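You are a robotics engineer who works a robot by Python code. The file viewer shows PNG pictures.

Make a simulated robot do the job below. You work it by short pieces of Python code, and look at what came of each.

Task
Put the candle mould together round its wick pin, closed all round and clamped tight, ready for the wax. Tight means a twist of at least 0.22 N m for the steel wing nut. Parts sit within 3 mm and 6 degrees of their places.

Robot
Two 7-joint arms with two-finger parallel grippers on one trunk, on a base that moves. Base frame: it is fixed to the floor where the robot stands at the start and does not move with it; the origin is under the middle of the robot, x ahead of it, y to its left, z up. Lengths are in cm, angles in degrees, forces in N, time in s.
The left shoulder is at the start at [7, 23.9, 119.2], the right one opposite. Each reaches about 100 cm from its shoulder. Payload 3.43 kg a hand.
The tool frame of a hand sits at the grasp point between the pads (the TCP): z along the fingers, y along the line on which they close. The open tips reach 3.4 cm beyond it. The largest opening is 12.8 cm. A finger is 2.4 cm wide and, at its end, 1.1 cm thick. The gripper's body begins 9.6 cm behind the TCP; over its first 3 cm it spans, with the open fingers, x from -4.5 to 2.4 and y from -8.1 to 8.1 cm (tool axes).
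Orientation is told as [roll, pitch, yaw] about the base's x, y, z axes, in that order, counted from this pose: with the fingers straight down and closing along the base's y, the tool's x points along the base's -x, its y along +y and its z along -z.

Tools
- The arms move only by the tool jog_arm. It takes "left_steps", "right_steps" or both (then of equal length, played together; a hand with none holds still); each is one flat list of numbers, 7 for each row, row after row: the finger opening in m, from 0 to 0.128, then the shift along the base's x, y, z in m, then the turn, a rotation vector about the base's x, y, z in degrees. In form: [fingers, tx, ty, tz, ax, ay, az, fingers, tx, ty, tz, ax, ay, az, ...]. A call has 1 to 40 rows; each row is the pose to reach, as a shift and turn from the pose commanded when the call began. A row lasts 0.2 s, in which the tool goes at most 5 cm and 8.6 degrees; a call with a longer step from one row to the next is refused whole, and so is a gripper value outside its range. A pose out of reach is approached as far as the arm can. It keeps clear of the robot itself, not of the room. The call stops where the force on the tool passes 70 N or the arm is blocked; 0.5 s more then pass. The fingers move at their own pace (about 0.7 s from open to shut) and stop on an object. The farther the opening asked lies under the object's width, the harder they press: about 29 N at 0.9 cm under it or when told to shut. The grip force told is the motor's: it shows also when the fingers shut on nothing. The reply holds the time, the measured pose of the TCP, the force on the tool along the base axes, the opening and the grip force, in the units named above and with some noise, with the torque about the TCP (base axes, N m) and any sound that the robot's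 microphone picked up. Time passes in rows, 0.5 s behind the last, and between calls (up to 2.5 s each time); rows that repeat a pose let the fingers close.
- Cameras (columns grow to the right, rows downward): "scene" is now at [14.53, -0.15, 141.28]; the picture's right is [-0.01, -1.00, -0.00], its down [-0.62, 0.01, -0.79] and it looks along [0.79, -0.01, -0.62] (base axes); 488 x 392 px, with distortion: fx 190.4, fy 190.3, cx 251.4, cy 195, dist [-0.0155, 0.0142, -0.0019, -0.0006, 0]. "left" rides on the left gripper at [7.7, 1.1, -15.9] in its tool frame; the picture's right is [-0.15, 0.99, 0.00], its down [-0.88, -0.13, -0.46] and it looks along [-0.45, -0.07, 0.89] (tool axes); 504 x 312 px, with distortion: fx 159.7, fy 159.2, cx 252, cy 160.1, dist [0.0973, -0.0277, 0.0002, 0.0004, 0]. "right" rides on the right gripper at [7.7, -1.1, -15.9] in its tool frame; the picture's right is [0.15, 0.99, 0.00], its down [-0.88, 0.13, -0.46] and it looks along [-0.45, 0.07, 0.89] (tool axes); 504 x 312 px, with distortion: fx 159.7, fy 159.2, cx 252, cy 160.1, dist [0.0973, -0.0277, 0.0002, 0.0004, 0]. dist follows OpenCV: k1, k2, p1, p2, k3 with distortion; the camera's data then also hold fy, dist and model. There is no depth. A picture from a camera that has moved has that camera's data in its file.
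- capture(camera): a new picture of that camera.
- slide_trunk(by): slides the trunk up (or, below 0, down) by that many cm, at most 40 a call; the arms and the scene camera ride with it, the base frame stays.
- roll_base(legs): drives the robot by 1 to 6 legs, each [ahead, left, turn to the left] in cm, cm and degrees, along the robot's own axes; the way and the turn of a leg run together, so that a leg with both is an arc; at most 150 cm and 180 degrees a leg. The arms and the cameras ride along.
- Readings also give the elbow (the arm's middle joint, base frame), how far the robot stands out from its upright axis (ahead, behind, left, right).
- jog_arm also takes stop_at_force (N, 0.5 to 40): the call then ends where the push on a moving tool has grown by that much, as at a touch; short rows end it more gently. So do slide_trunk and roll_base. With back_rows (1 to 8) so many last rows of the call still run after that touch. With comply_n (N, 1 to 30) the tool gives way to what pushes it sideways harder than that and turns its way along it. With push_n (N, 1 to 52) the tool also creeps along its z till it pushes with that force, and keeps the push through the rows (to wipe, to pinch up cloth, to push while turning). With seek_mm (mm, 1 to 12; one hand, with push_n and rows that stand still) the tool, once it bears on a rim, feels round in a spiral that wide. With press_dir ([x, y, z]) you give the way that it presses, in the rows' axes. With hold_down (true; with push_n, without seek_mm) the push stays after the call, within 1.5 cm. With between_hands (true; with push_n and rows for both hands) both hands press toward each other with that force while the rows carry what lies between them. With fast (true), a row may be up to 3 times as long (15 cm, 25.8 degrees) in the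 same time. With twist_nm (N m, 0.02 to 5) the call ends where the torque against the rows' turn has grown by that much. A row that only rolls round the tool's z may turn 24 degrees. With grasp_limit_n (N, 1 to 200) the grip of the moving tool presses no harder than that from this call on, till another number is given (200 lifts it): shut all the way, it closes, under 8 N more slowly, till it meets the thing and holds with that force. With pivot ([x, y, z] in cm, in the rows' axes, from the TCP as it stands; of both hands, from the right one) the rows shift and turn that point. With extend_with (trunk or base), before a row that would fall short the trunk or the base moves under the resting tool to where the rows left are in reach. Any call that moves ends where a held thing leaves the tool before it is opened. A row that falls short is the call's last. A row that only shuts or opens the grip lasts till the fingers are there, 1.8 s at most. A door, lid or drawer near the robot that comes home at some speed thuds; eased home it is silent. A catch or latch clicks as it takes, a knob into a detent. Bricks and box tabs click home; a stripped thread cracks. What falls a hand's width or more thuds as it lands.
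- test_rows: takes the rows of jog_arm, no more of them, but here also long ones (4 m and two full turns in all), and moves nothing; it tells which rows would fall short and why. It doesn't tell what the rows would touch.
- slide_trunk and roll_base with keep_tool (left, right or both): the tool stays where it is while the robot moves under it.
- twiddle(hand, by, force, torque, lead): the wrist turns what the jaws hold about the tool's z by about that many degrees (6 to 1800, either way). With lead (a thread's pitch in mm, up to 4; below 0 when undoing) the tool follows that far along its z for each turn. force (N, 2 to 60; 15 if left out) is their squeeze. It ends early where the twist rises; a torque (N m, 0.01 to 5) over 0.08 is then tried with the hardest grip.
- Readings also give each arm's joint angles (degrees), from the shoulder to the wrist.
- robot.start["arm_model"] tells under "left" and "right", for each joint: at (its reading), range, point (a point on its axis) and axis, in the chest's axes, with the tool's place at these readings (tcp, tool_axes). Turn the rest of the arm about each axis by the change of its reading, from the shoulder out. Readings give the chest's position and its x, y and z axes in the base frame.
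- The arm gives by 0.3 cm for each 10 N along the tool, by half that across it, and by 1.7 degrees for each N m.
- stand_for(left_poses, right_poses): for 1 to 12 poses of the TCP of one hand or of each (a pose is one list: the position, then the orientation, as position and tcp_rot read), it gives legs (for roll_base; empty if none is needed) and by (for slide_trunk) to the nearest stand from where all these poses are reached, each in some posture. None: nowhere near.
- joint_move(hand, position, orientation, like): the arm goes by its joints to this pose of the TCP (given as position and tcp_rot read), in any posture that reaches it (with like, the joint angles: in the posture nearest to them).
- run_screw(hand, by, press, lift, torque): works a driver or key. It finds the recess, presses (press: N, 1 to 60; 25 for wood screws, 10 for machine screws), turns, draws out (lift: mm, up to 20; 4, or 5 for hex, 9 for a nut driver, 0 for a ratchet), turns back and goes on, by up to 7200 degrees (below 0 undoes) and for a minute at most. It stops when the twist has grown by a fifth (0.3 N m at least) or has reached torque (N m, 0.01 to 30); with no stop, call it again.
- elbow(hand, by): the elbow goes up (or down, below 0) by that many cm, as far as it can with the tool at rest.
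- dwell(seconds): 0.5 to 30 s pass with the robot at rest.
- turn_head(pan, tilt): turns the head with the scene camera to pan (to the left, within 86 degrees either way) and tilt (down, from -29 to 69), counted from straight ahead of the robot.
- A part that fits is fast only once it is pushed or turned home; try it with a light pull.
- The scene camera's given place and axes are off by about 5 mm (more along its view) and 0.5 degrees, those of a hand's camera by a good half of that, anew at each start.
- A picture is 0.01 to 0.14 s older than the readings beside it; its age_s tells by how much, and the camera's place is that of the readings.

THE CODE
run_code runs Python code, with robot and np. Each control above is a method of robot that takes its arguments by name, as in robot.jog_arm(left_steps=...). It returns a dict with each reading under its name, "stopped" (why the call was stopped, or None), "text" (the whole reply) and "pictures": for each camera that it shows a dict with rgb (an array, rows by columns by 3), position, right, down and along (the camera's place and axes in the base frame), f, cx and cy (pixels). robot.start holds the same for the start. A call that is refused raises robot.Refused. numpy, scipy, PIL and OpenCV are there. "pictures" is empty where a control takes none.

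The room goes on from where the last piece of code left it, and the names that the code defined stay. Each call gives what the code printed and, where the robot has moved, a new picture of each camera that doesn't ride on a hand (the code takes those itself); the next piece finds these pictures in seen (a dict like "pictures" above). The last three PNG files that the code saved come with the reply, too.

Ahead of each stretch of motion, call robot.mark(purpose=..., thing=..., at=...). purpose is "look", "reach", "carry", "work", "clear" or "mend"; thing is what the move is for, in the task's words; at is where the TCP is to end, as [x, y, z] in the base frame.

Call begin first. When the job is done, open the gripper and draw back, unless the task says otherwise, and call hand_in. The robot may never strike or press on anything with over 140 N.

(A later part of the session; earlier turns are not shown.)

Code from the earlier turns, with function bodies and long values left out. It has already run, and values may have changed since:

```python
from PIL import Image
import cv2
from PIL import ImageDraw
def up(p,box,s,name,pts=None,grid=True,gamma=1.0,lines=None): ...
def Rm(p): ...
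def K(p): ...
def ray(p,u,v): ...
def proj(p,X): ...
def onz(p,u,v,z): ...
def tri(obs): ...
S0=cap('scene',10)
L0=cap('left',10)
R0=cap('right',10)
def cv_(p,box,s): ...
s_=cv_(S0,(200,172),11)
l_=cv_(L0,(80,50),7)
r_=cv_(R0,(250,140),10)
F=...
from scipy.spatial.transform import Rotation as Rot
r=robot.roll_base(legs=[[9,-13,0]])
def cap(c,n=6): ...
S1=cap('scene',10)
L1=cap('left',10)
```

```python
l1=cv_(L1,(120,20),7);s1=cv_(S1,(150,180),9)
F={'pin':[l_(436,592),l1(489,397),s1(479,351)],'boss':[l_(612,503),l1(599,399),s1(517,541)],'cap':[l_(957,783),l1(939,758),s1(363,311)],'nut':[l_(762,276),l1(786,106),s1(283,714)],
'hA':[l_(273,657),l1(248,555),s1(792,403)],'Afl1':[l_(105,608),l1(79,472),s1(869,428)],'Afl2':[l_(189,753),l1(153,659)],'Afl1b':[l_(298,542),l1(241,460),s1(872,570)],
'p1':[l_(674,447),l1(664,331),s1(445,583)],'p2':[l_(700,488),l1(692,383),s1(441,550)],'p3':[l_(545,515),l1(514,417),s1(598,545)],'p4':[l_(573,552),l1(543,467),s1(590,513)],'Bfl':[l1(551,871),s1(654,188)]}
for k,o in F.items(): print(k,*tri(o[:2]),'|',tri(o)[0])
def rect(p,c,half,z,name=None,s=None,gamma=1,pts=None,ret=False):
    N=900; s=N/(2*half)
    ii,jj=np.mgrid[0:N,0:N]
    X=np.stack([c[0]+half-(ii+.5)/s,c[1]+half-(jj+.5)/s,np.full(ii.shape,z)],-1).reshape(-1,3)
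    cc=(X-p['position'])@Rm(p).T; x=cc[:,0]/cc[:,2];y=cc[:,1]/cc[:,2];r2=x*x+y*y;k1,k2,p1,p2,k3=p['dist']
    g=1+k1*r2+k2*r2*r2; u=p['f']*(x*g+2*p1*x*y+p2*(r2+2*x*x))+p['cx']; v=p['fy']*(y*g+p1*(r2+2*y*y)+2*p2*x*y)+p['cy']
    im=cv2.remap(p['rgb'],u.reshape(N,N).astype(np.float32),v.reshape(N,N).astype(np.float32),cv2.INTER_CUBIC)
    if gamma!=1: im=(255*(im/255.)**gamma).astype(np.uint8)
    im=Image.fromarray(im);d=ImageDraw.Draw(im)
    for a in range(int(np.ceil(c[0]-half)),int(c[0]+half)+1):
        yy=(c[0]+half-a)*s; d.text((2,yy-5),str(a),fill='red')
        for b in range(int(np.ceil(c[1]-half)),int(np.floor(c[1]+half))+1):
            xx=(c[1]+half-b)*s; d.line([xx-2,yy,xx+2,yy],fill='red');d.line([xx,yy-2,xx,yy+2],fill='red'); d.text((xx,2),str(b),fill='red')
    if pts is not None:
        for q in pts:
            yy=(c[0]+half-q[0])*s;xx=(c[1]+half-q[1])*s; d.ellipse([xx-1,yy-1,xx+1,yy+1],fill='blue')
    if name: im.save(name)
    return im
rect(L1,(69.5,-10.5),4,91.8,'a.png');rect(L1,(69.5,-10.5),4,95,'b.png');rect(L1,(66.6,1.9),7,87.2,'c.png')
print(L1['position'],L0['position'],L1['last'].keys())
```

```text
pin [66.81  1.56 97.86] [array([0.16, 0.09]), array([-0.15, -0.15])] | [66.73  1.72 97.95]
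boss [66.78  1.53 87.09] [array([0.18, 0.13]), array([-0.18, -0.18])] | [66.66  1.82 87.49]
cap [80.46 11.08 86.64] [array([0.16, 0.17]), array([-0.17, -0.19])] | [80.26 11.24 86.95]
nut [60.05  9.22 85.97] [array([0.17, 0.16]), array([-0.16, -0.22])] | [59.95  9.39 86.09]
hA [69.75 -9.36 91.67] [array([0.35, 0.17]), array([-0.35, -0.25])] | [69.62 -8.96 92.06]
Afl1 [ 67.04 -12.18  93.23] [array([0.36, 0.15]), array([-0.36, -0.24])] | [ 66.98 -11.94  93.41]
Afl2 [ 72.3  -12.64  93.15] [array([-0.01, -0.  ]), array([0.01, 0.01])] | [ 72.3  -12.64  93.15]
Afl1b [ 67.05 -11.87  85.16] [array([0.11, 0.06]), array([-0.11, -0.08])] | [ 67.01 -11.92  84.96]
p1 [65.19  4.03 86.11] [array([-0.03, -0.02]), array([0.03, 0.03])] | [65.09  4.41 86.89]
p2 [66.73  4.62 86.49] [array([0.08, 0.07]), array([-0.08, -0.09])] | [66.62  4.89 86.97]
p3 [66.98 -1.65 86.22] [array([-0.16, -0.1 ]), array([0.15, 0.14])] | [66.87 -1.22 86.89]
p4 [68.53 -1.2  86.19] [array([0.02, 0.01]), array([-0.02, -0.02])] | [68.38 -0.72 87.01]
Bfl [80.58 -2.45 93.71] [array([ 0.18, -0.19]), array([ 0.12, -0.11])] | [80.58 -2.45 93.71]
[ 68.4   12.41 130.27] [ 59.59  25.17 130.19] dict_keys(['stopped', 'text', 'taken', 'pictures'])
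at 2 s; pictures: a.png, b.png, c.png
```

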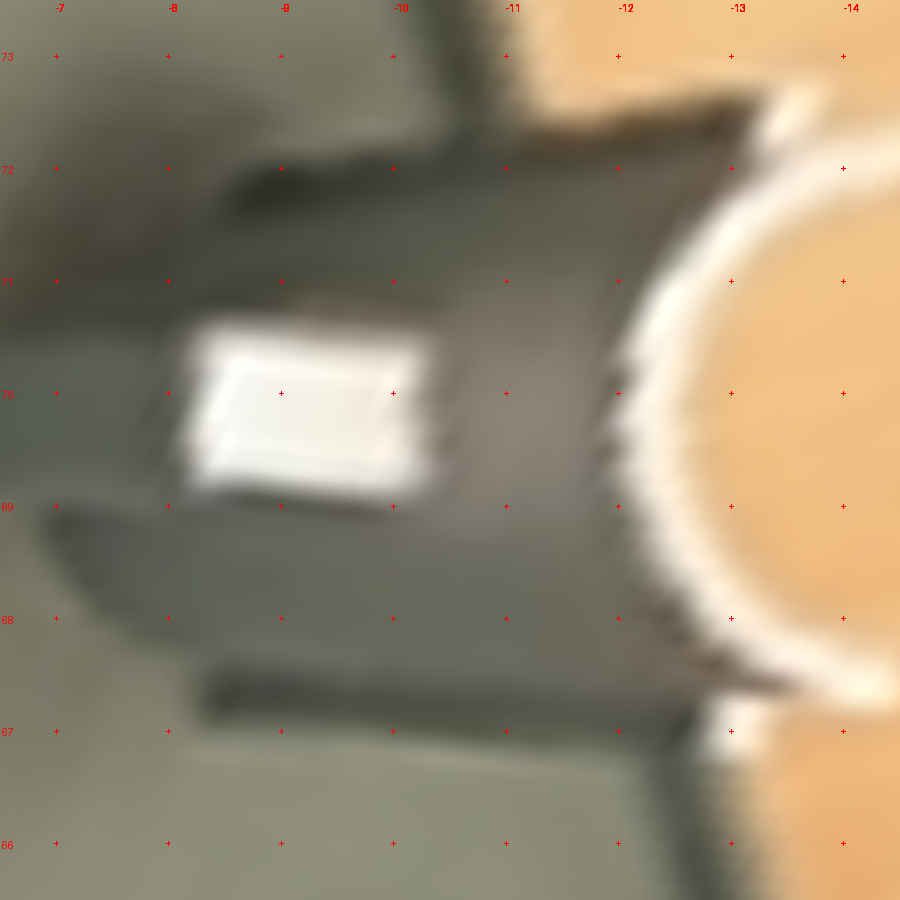

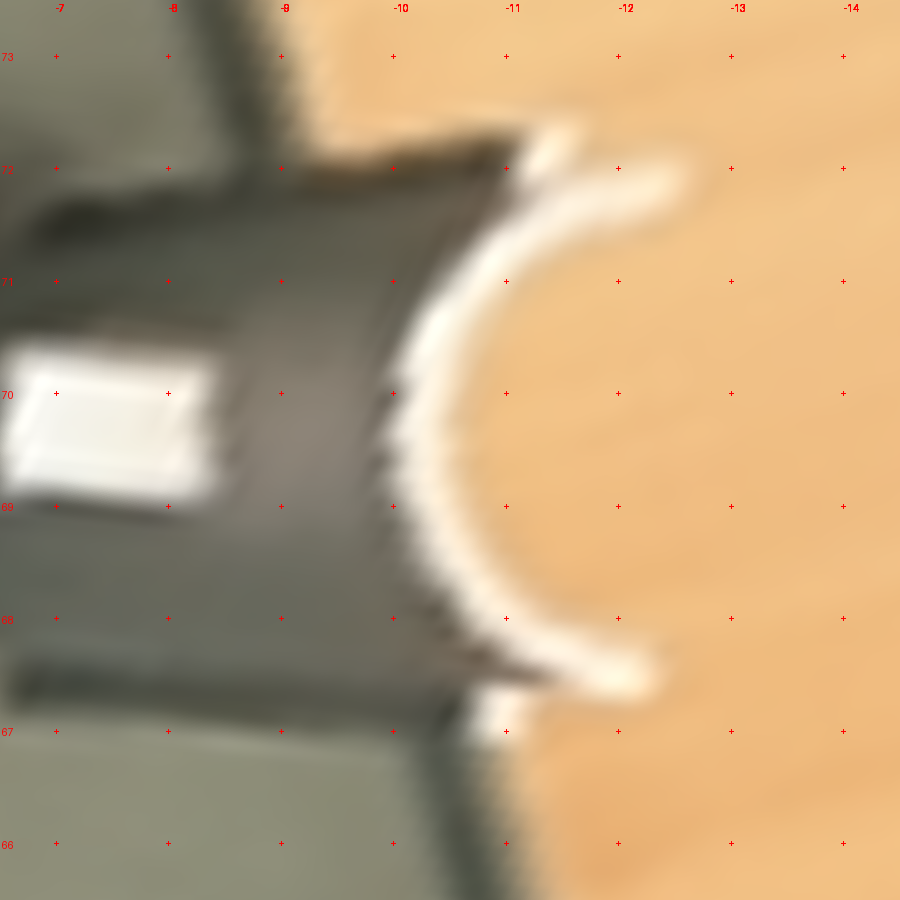

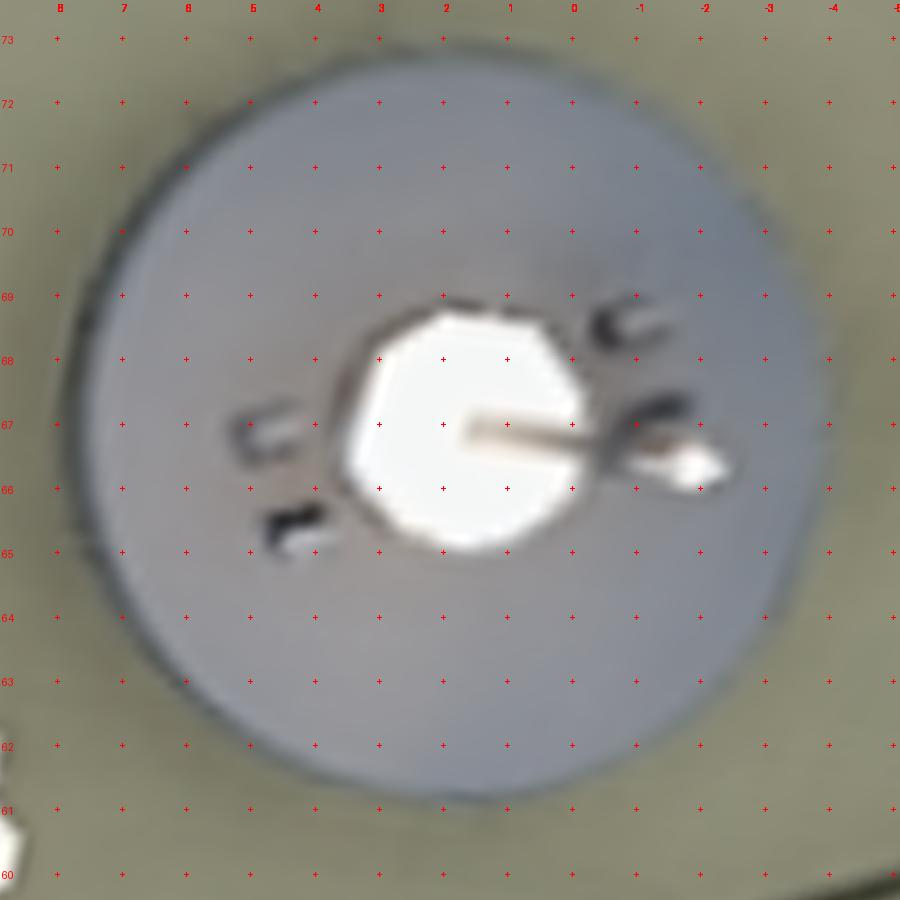

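```python
R0T=np.diag([-1.,1,-1])
def E(r): return Rot.from_euler('xyz',r,degrees=True)
cmd={'left':dict(p=np.array([76.22,11.22,114.43]),R=E([0,0.2,0.1]),o=12.8),'right':dict(p=np.array([55.9,-35.55,115.3]),R=E([0.1,-0.05,0.0]),o=12.8)}
log=[]
def plan(hand,wps,v=3.5,w=7.5,n=None,hold=0,rnd=0):
    # wps: list of (pos, rpy or None, opening or None); smooth path through them
    c=cmd[hand];P=[c['p']];Rs=[c['R']];O=[c['o']]
    for p,r,o in wps:
        P.append(np.array(p,float));Rs.append(Rs[-1] if r is None else (r if isinstance(r,Rot) else E(r)));O.append(O[-1] if o is None else o)
    rv=[np.zeros(3)]
    D=[];T=[0]
    for i in range(1,len(P)):
        T.append(T[-1]+max(np.linalg.norm(P[i]-P[i-1])/v,np.degrees((Rs[i]*Rs[i-1].inv()).magnitude())/w,0.05))
    N=n or max(2,int(np.ceil(T[-1]*1.25)))
    t=np.arange(1,N+1)/N; a=0.2
    s=np.where(t<a,t*t/(2*a*(1-a)),np.where(t>1-a,1-(1-t)**2/(2*a*(1-a)),(t-a/2)/(1-a)))*T[-1]
    P=np.array(P);rows=[]
    def pos(x): return np.array([np.interp(x,T,P[:,k]) for k in range(3)])
    for x in s:
        i=min(max(np.searchsorted(T,x),1),len(T)-1);f=(x-T[i-1])/(T[i]-T[i-1])
        Rr=Rot.from_rotvec((Rs[i]*Rs[i-1].inv()).as_rotvec()*f)*Rs[i-1]
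        h=min(rnd,x,T[-1]-x); pp=np.mean([pos(x+e) for e in np.linspace(-h,h,9)],0)
        rows.append([np.interp(x,T,O)/100,*((pp-c['p'])/100),*(Rr*c['R'].inv()).as_rotvec(degrees=True)])
    rows+=[rows[-1]]*hold
    return [float(x) for r in rows for x in r],dict(p=P[-1],R=Rs[-1],o=O[-1])
def show(r,hand='left'):
    print('t',r['time'],'stop:',r['stopped'],'| pos',r[hand+'_position'],'rot',r[hand+'_tcp_rot'],'F',r[hand+'_wrist_force'],'M',r[hand+'_moment'],'open',r[hand+'_opening'],'grip',r[hand+'_grasp_force'],'q',r[hand+'_joint angles'])
    for k in r:
        if k not in robot.start: print('  ',k,r[k])
def move(hand,wps,v=3.5,w=7.5,n=None,hold=0,rnd=0,**kw):
    rows,end=plan(hand,wps,v,w,n,hold,rnd)
    r=robot.jog_arm(**{hand+'_steps':rows},**kw); show(r,hand)
    if r['stopped'] is None: cmd[hand]=end
    else: cmd[hand]=dict(p=np.array(r[hand+'_position']),R=E(r[hand+'_tcp_rot']),o=end['o'])
    log.append((hand,dict(cmd[hand]),r)); return r
def dirv(a): return np.array([np.cos(np.radians(a)),np.sin(np.radians(a)),0])
gA=np.array([69.6,-12.4,0])+3.85*dirv(86)
wp=[(gA+[0,0,102.5],[0,0,86],5.0)]
rows,_=plan('left',wp); t=robot.test_rows(left_steps=rows); print(t['text'])
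```

```text
every row is in reach
at 2 s; pictures: scene
```

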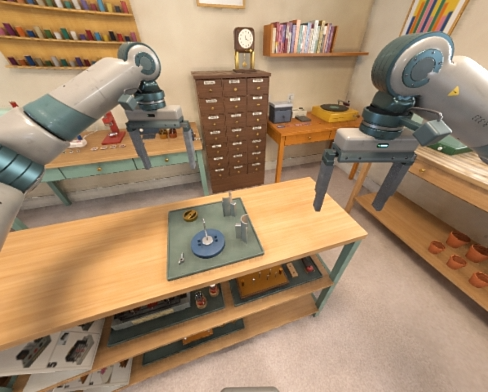

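```python
robot.mark(purpose='reach',thing='first mould half',at=[gA[0],gA[1],92])
r=move('left',wp)
L2=cap('left',10);L2['r']=r;L2['cmd']=dict(cmd['left'])
up(L2,(0,0,504,312),2.5,'a.png')
up(L2,(130,40,370,220),5.5,'b.png')
print(L2['position'],L2['age_s'])
```

```text
t 6.2 stop: None | pos [69.7, -8.67, 102.66] rot [-0.2, -0.1, 85.8] F [0.1, 0.3, -1.2] M [-0.01, 0.0, 0.01] open 5.1 grip 0.0 q [98.1, 20.3, -90.3, 94.4, 97.3, -91.9, 159.9]
   left joints allow a turn about the tool's z of [330.0, -10.0]
[ 67.96 -16.39 118.41] 0.04
at 6 s; pictures: scene, a.png, b.png
```

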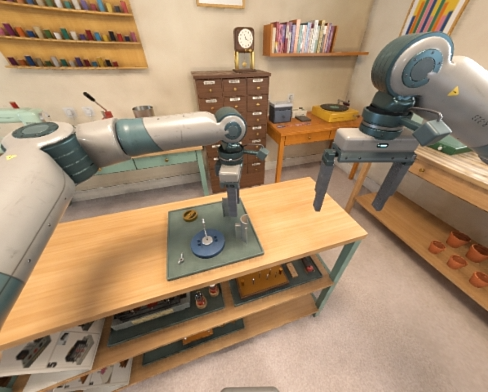

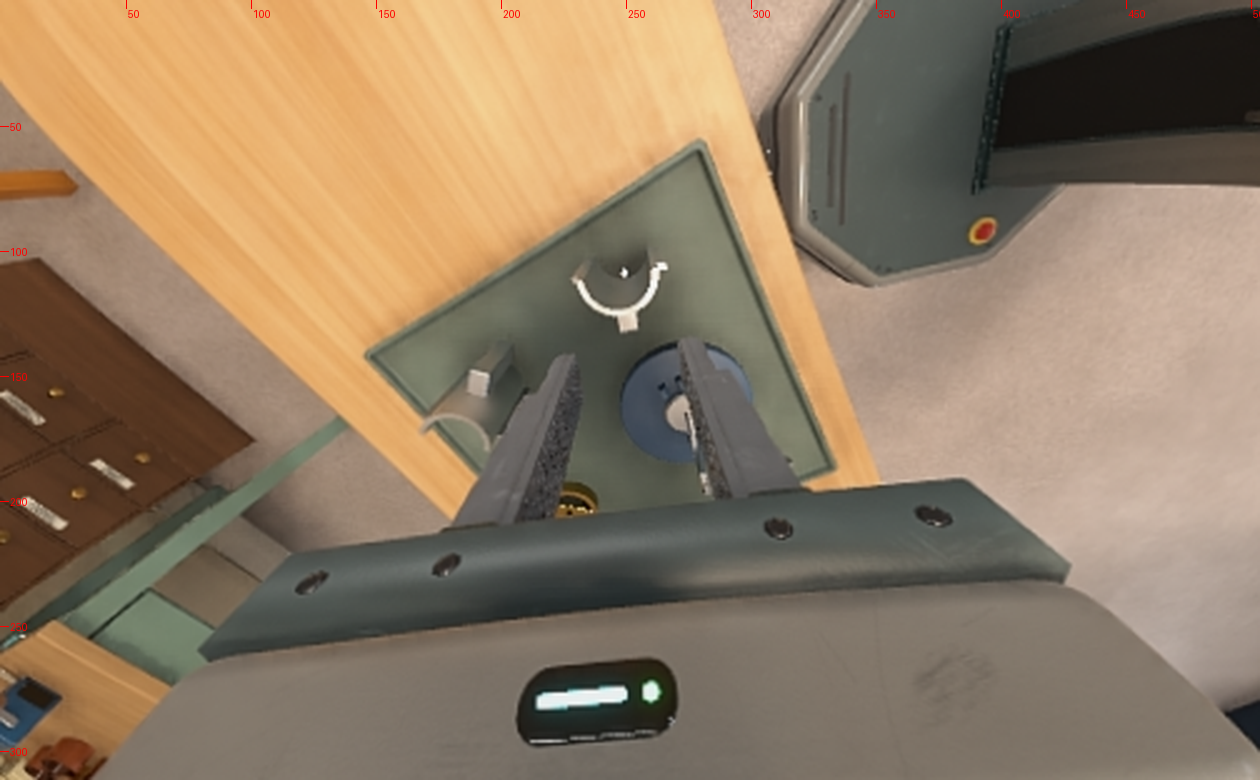

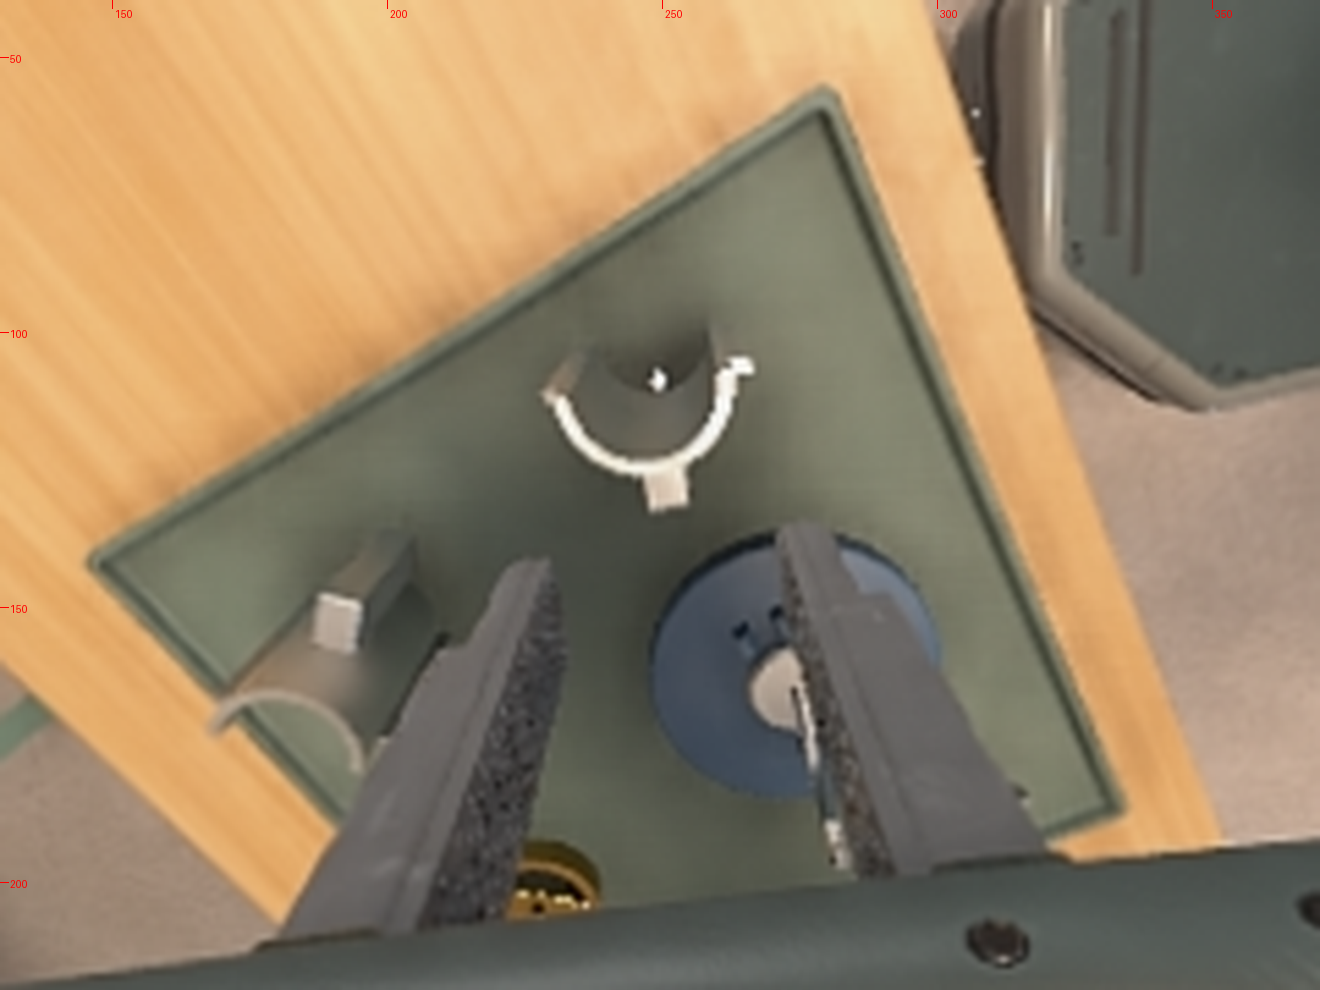

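```python
up(L2,(220,90,280,140),20,'a.png',gamma=0.7)
up(L2,(240,130,310,205),15,'b.png',gamma=0.7)
up(L2,(140,125,240,210),12,'c.png',gamma=0.7)
```

```text
at 6 s; pictures: a.png, b.png, c.png
```

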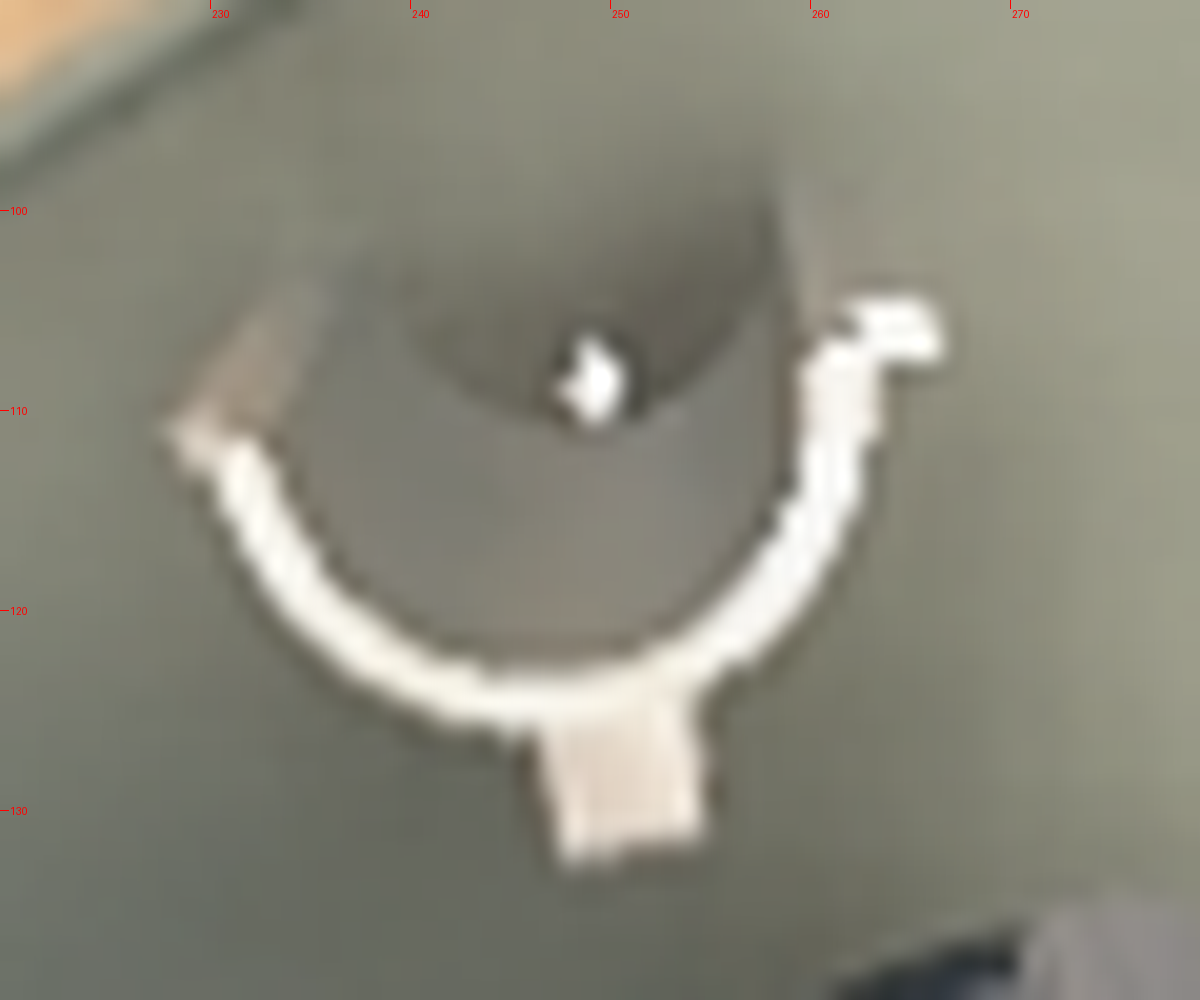

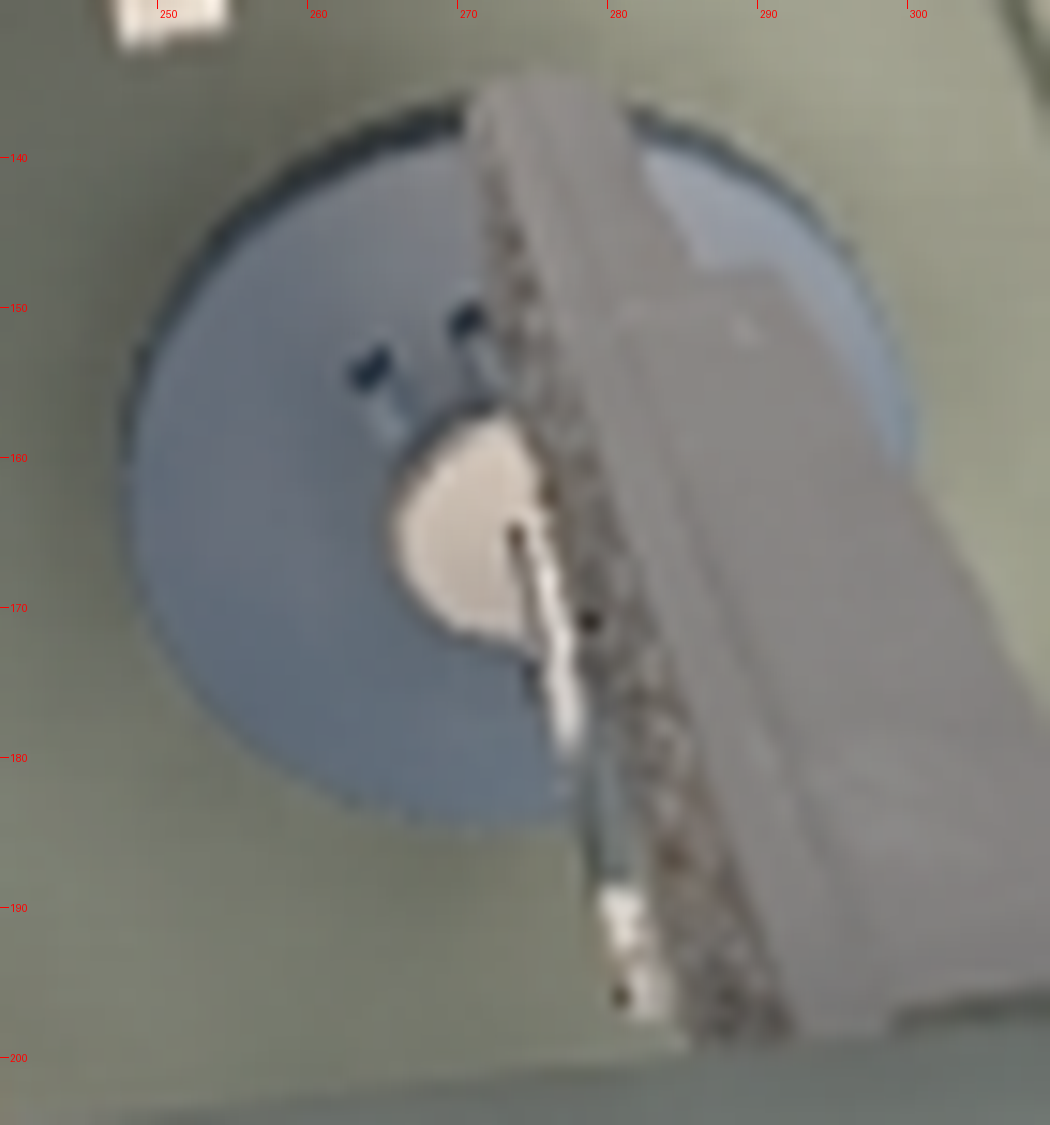

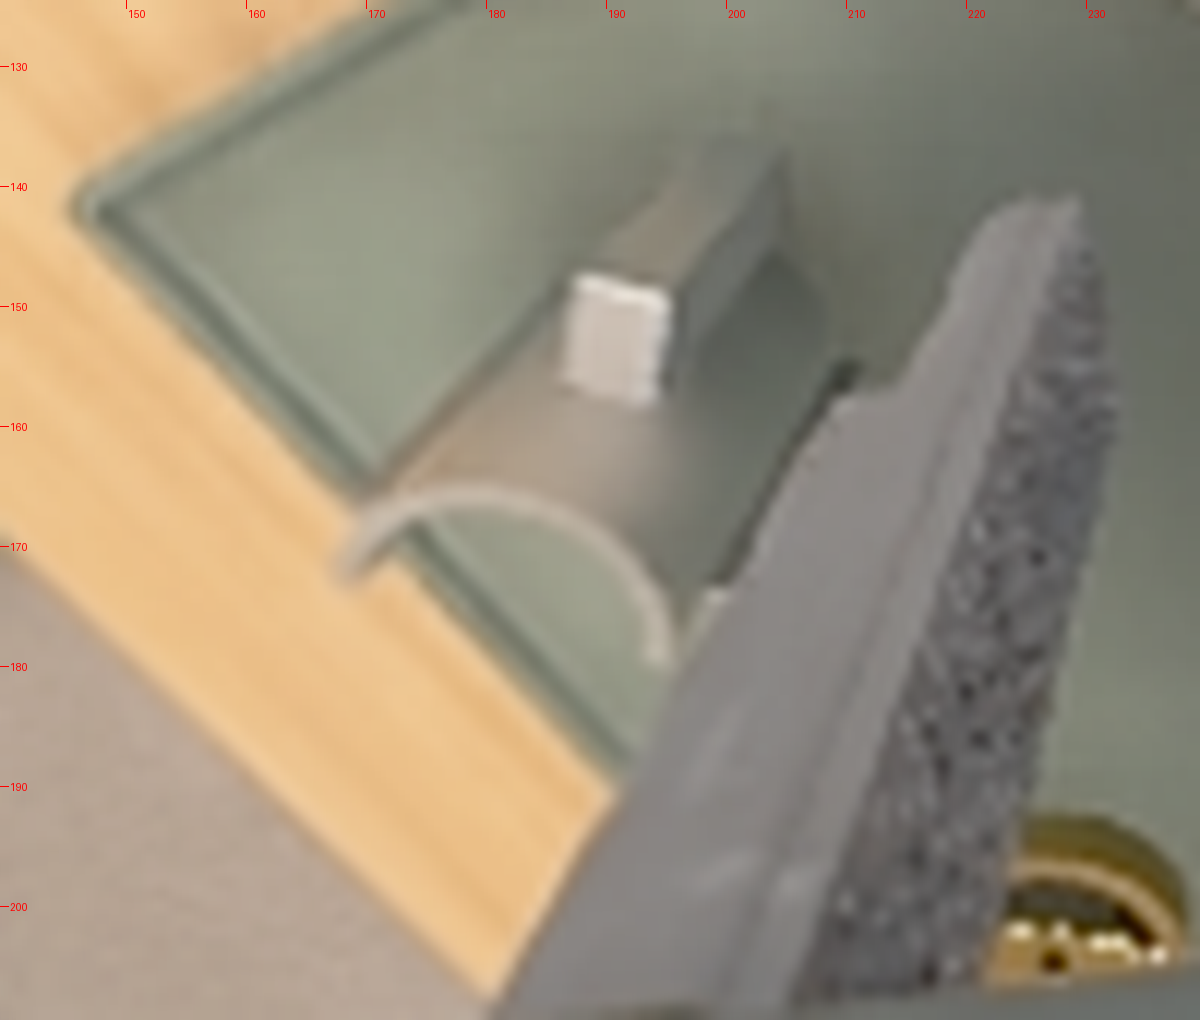

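```python
a2=cv_(L2,(220,90),20);b2=cv_(L2,(240,130),15);c2=cv_(L2,(140,125),12);f2=cv_(L2,(130,40),5.5)
F={'pin':[l_(436,592),l1(489,397),b2(645,1005)],'boss':[l_(612,503),l1(599,399),b2(520,531)],'cap':[l_(957,783),l1(939,758),c2(1053,962)],
'Afl1':[l_(105,608),l1(79,472),a2(900,325)],'Afl2':[l_(189,753),l1(153,659),a2(205,440)],'At1':[l_(66,635),l1(47,490),a2(838,365)],'At2':[l_(142,760),l1(119,654),a2(240,465)],
'nr':[l_(80,457),l1(12,346),f2(822,108)],'nrO':[l_(58,448),f2(828,83)],'nlO':[l_(778,38),f2(1128,812)]}
for k,o in F.items(): print(k,*tri(o))
for z in (84.8,85.3,86,87): print(onz(*a2(594,382),z),onz(*a2(590,340),z),onz(*a2(597,422),z))
R1=cap('right',8)
print(proj(R1,[69.6,-11,85]))
up(R1,(260,110,400,215),9,'a.png')
rect(L2,(69.5,-10.5),4,95,'b.png');rect(L2,(69.5,-10.5),4,85,'c.png')
```

```text
pin [66.86  1.56 97.85] [array([0.3 , 0.32]), array([-0.05,  0.19]), array([ 0.59, -0.14])]
boss [66.86  1.57 87.19] [array([0.3 , 0.49]), array([0.01, 0.17]), array([ 0.71, -0.23])]
cap [80.61 11.04 86.51] [array([0.25, 0.4 ]), array([-0.22,  0.21]), array([ 0.69, -0.23])]
Afl1 [ 67.05 -12.23  93.17] [array([0.4 , 0.13]), array([-0.38, -0.16]), array([0.08, 0.  ])]
Afl2 [ 72.31 -12.58  93.22] [array([0.02, 0.14]), array([0.1, 0.1]), array([ 0.35, -0.13])]
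At1 [ 67.48 -12.32  94.68] [array([0.7 , 0.35]), array([-0.36,  0.11]), array([ 0.79, -0.22])]
At2 [ 71.87 -12.57  94.69] [array([0.49, 0.18]), array([-0.41, -0.03]), array([ 0.35, -0.05])]
nr [ 63.01 -17.75  85.21] [array([ 0.26, -0.06]), array([-0.29,  0.15]), array([0.13, 0.09])]
nrO [ 62.7  -18.37  85.2 ] [array([0.3 , 0.28]), array([ 0.45, -0.27])]
nlO [53.48 11.95 85.51] [array([0.11, 0.19]), array([ 0.17, -0.03])]
[ 69.86 -11.    84.8 ] [ 69.81 -11.4   84.8 ] [ 69.92 -10.62  84.8 ]
[ 69.83 -11.08  85.3 ] [ 69.78 -11.47  85.3 ] [ 69.89 -10.7   85.3 ]
[ 69.79 -11.19  86.  ] [ 69.74 -11.58  86.  ] [ 69.85 -10.82  86.  ]
[ 69.74 -11.35  87.  ] [ 69.69 -11.72  87.  ] [ 69.79 -11.    87.  ]
[[320.95 163.75]]
at 6 s; pictures: a.png, b.png, c.png
```

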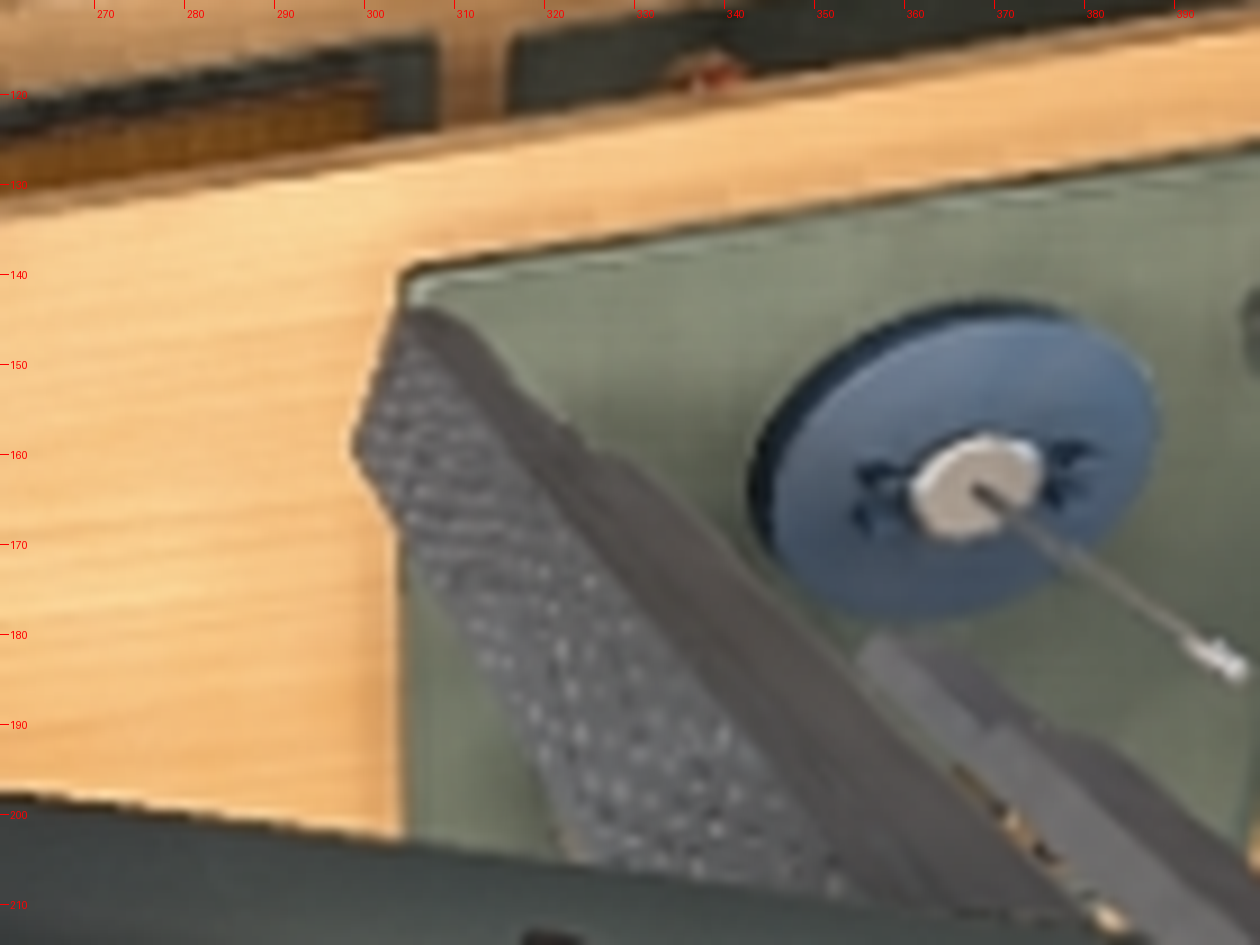

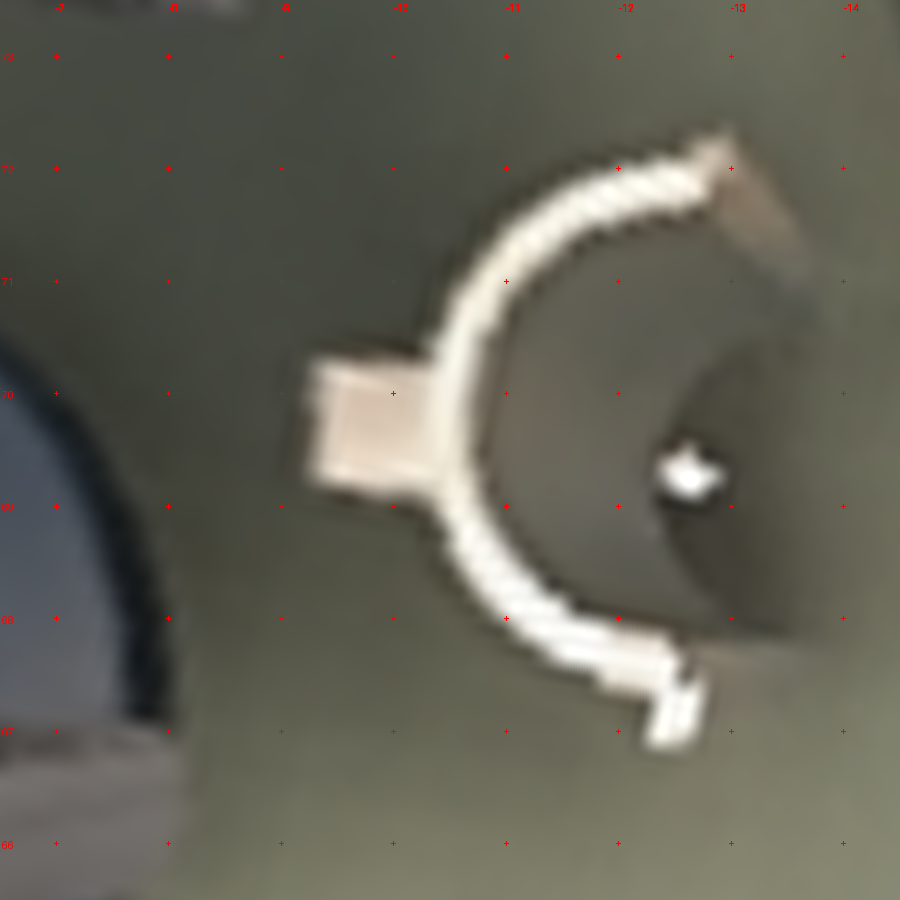

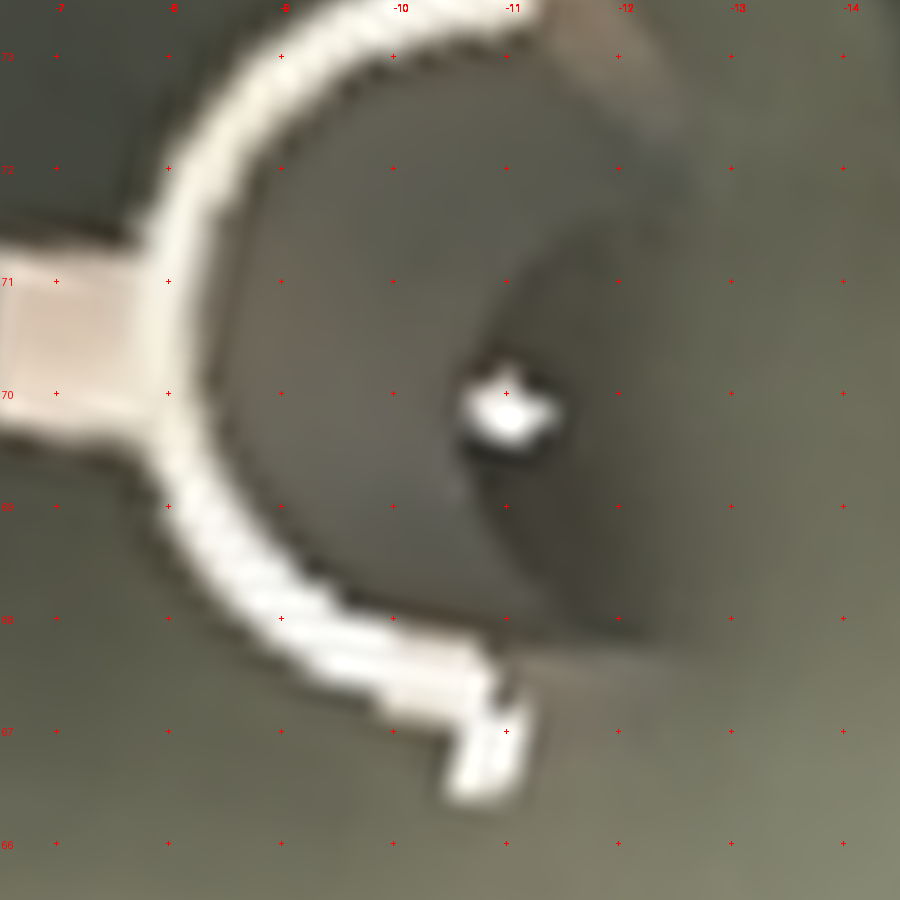

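```python
print(R0['position'],R1['position'],r['right_position'],r['right_tcp_rot'],r['chest position'],r['robot x, y, heading'])
print(S1['position'],seen['scene']['position'])
np.set_printoptions(precision=4)
for p,pos,rot in [(L0,[67.33,24.04,114.36],[0,.2,0]),(L1,[76.15,11.25,114.5],[0,.2,.1]),(L2,r['left_position'],r['left_tcp_rot']),(R0,[46.91,-22.71,115.18],[.1,-.1,-.1]),(R1,r['right_position'],r['right_tcp_rot'])]:
    T=E(rot).as_matrix()@R0T
    print(T.T@(p['position']-pos),(Rm(p)@T).ravel())
np.set_printoptions(precision=2)
def toolcam(p):
    q=dict(p);q['position']=np.array([7.7,1.1,-15.9]);T=E([0,.2,0]).as_matrix()@R0T;M=Rm(L0)@T
    q['right'],q['down'],q['along']=M;return q
def fl(p,o):
    q=toolcam(p);Ls=[]
    for sg in(1,-1):
        y=sg*o/2
        pts=np.array([[1.2,y,-9],[1.2,y,0],[1.2,y,3.4],[-1.2,y,3.4],[-1.2,y,0],[-1.2,y,-9]]);Ls.append(proj(q,pts))
        Ls.append(proj(q,[[1.2,y,3.4],[1.2,y+sg*1.1,3.4]]))
    return Ls
up(L2,(170,120,330,220),8,'a.png',lines=fl(L2,5.1),gamma=.8)
up(L0,(110,115,390,230),5,'b.png',lines=fl(L0,12.79),gamma=.8)
up(S0,(300,130,420,225),9,'c.png')
```

```text
[ 39.24 -23.71 131.22] [ 48.31 -36.81 131.18] [55.94, -35.82, 115.29] [0.1, 0.0, 0.0] [9.47, -13.1, 119.28] [8.97, -12.9, 0.1]
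[ 23.4  -13.06 141.28] [ 23.44 -13.2  141.27]
[  7.7952   1.13   -15.8029] [-0.1449  0.9894 -0.0002 -0.8799 -0.1289 -0.4573 -0.4525 -0.0661  0.8893]
[  7.803    1.1735 -15.7429] [-0.1463  0.9892 -0.0009 -0.8795 -0.1305 -0.4576 -0.4528 -0.0661  0.8891]
[  7.7992   1.1149 -15.7676] [-0.1458  0.9893  0.0003 -0.8797 -0.1296 -0.4575 -0.4525 -0.067   0.8892]
[  7.6402  -0.9854 -16.0551] [ 0.1462  0.9893  0.0006 -0.8813  0.1305 -0.4542 -0.4494  0.0659  0.8909]
[  7.63    -0.9623 -15.8917] [ 0.1473  0.9891 -0.0008 -0.8816  0.131  -0.4534 -0.4484  0.0675  0.8913]
at 6 s; pictures: a.png, b.png, c.png
```

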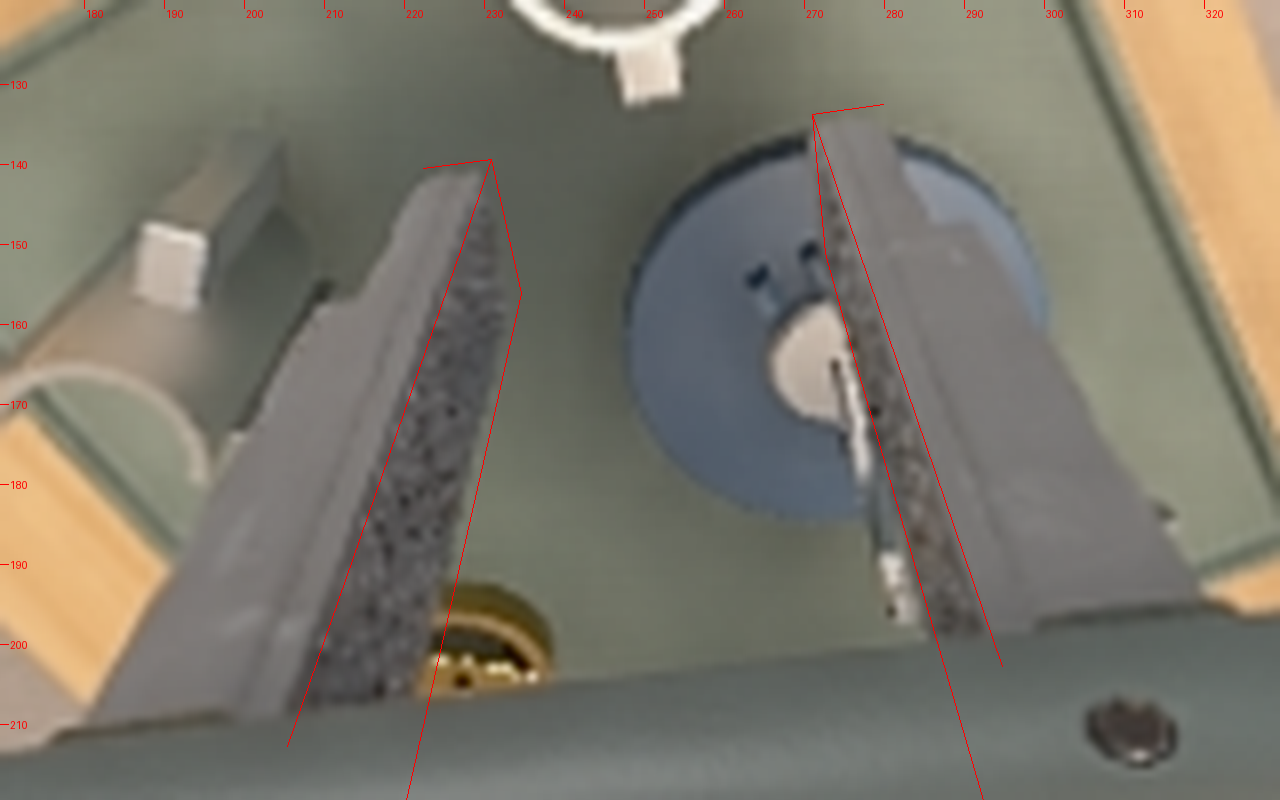

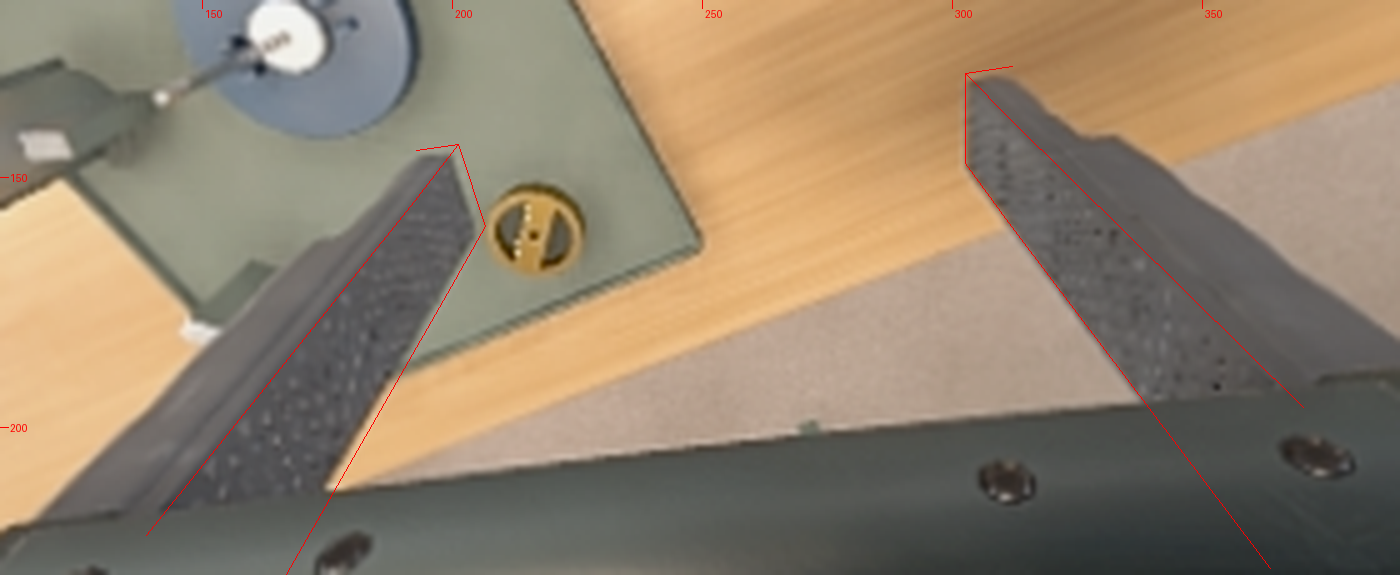

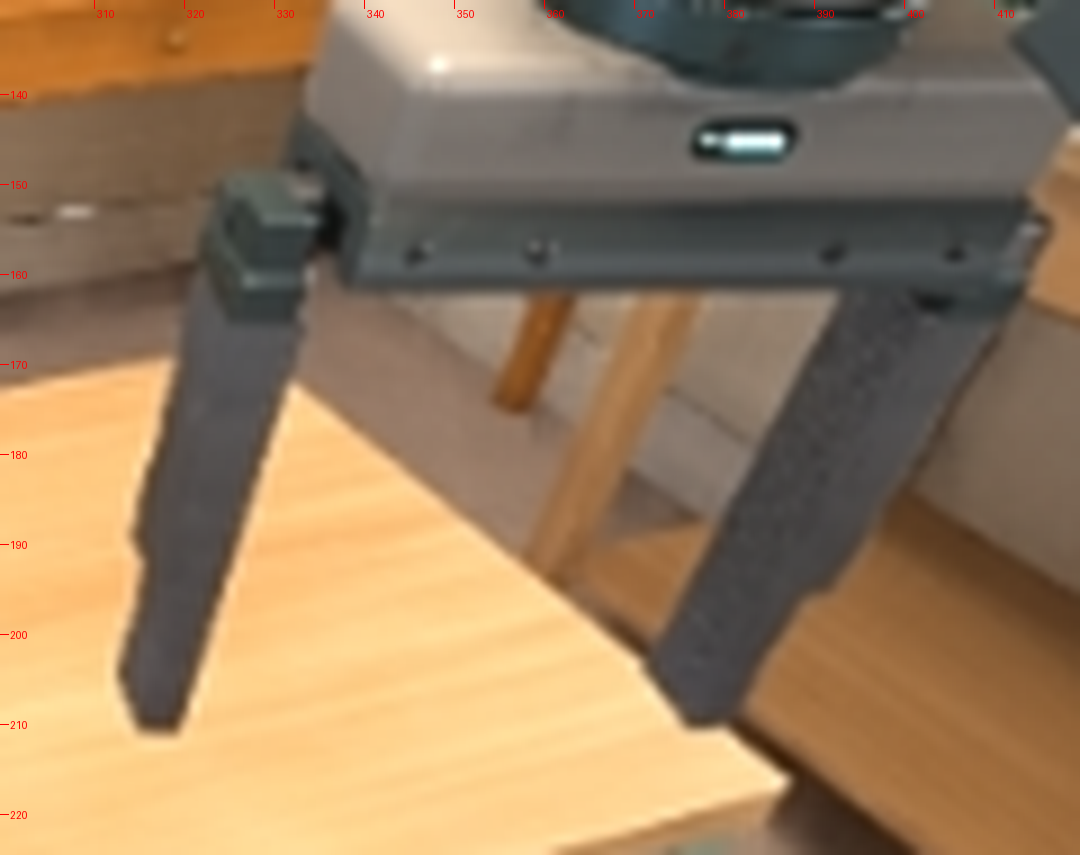

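```python
tgt=cmd['left']['p']+[0.15,-0.08,-11.0]
r=move('left',[(tgt,[0,0,86.3],3.0)],v=2.5)
def snap(r,n=10):
    p=cap('left',n);p['r']=r;p['cmd']=dict(cmd['left']);return p
L3=snap(r)
up(L3,(190,70,320,190),9,'a.png',gamma=.8)
rect(L3,(69.5,-10.5),4,94.7,'b.png');rect(L3,(69.5,-10.5),4,85,'c.png')
print(L3['position'])
```

```text
t 8.1 stop: None | pos [69.73, -8.64, 91.72] rot [0.3, 0.1, 86.3] F [0.9, 0.3, 0.5] M [-0.04, -0.02, 0.02] open 2.9 grip 0.1 q [90.1, 20.3, -95.6, 94.5, 89.7, -84.4, 160.5]
   left joints allow a turn about the tool's z of [330.0, -10.0]
[ 68.25 -16.28 107.51]
at 8 s; pictures: scene, a.png, b.png, c.png
```

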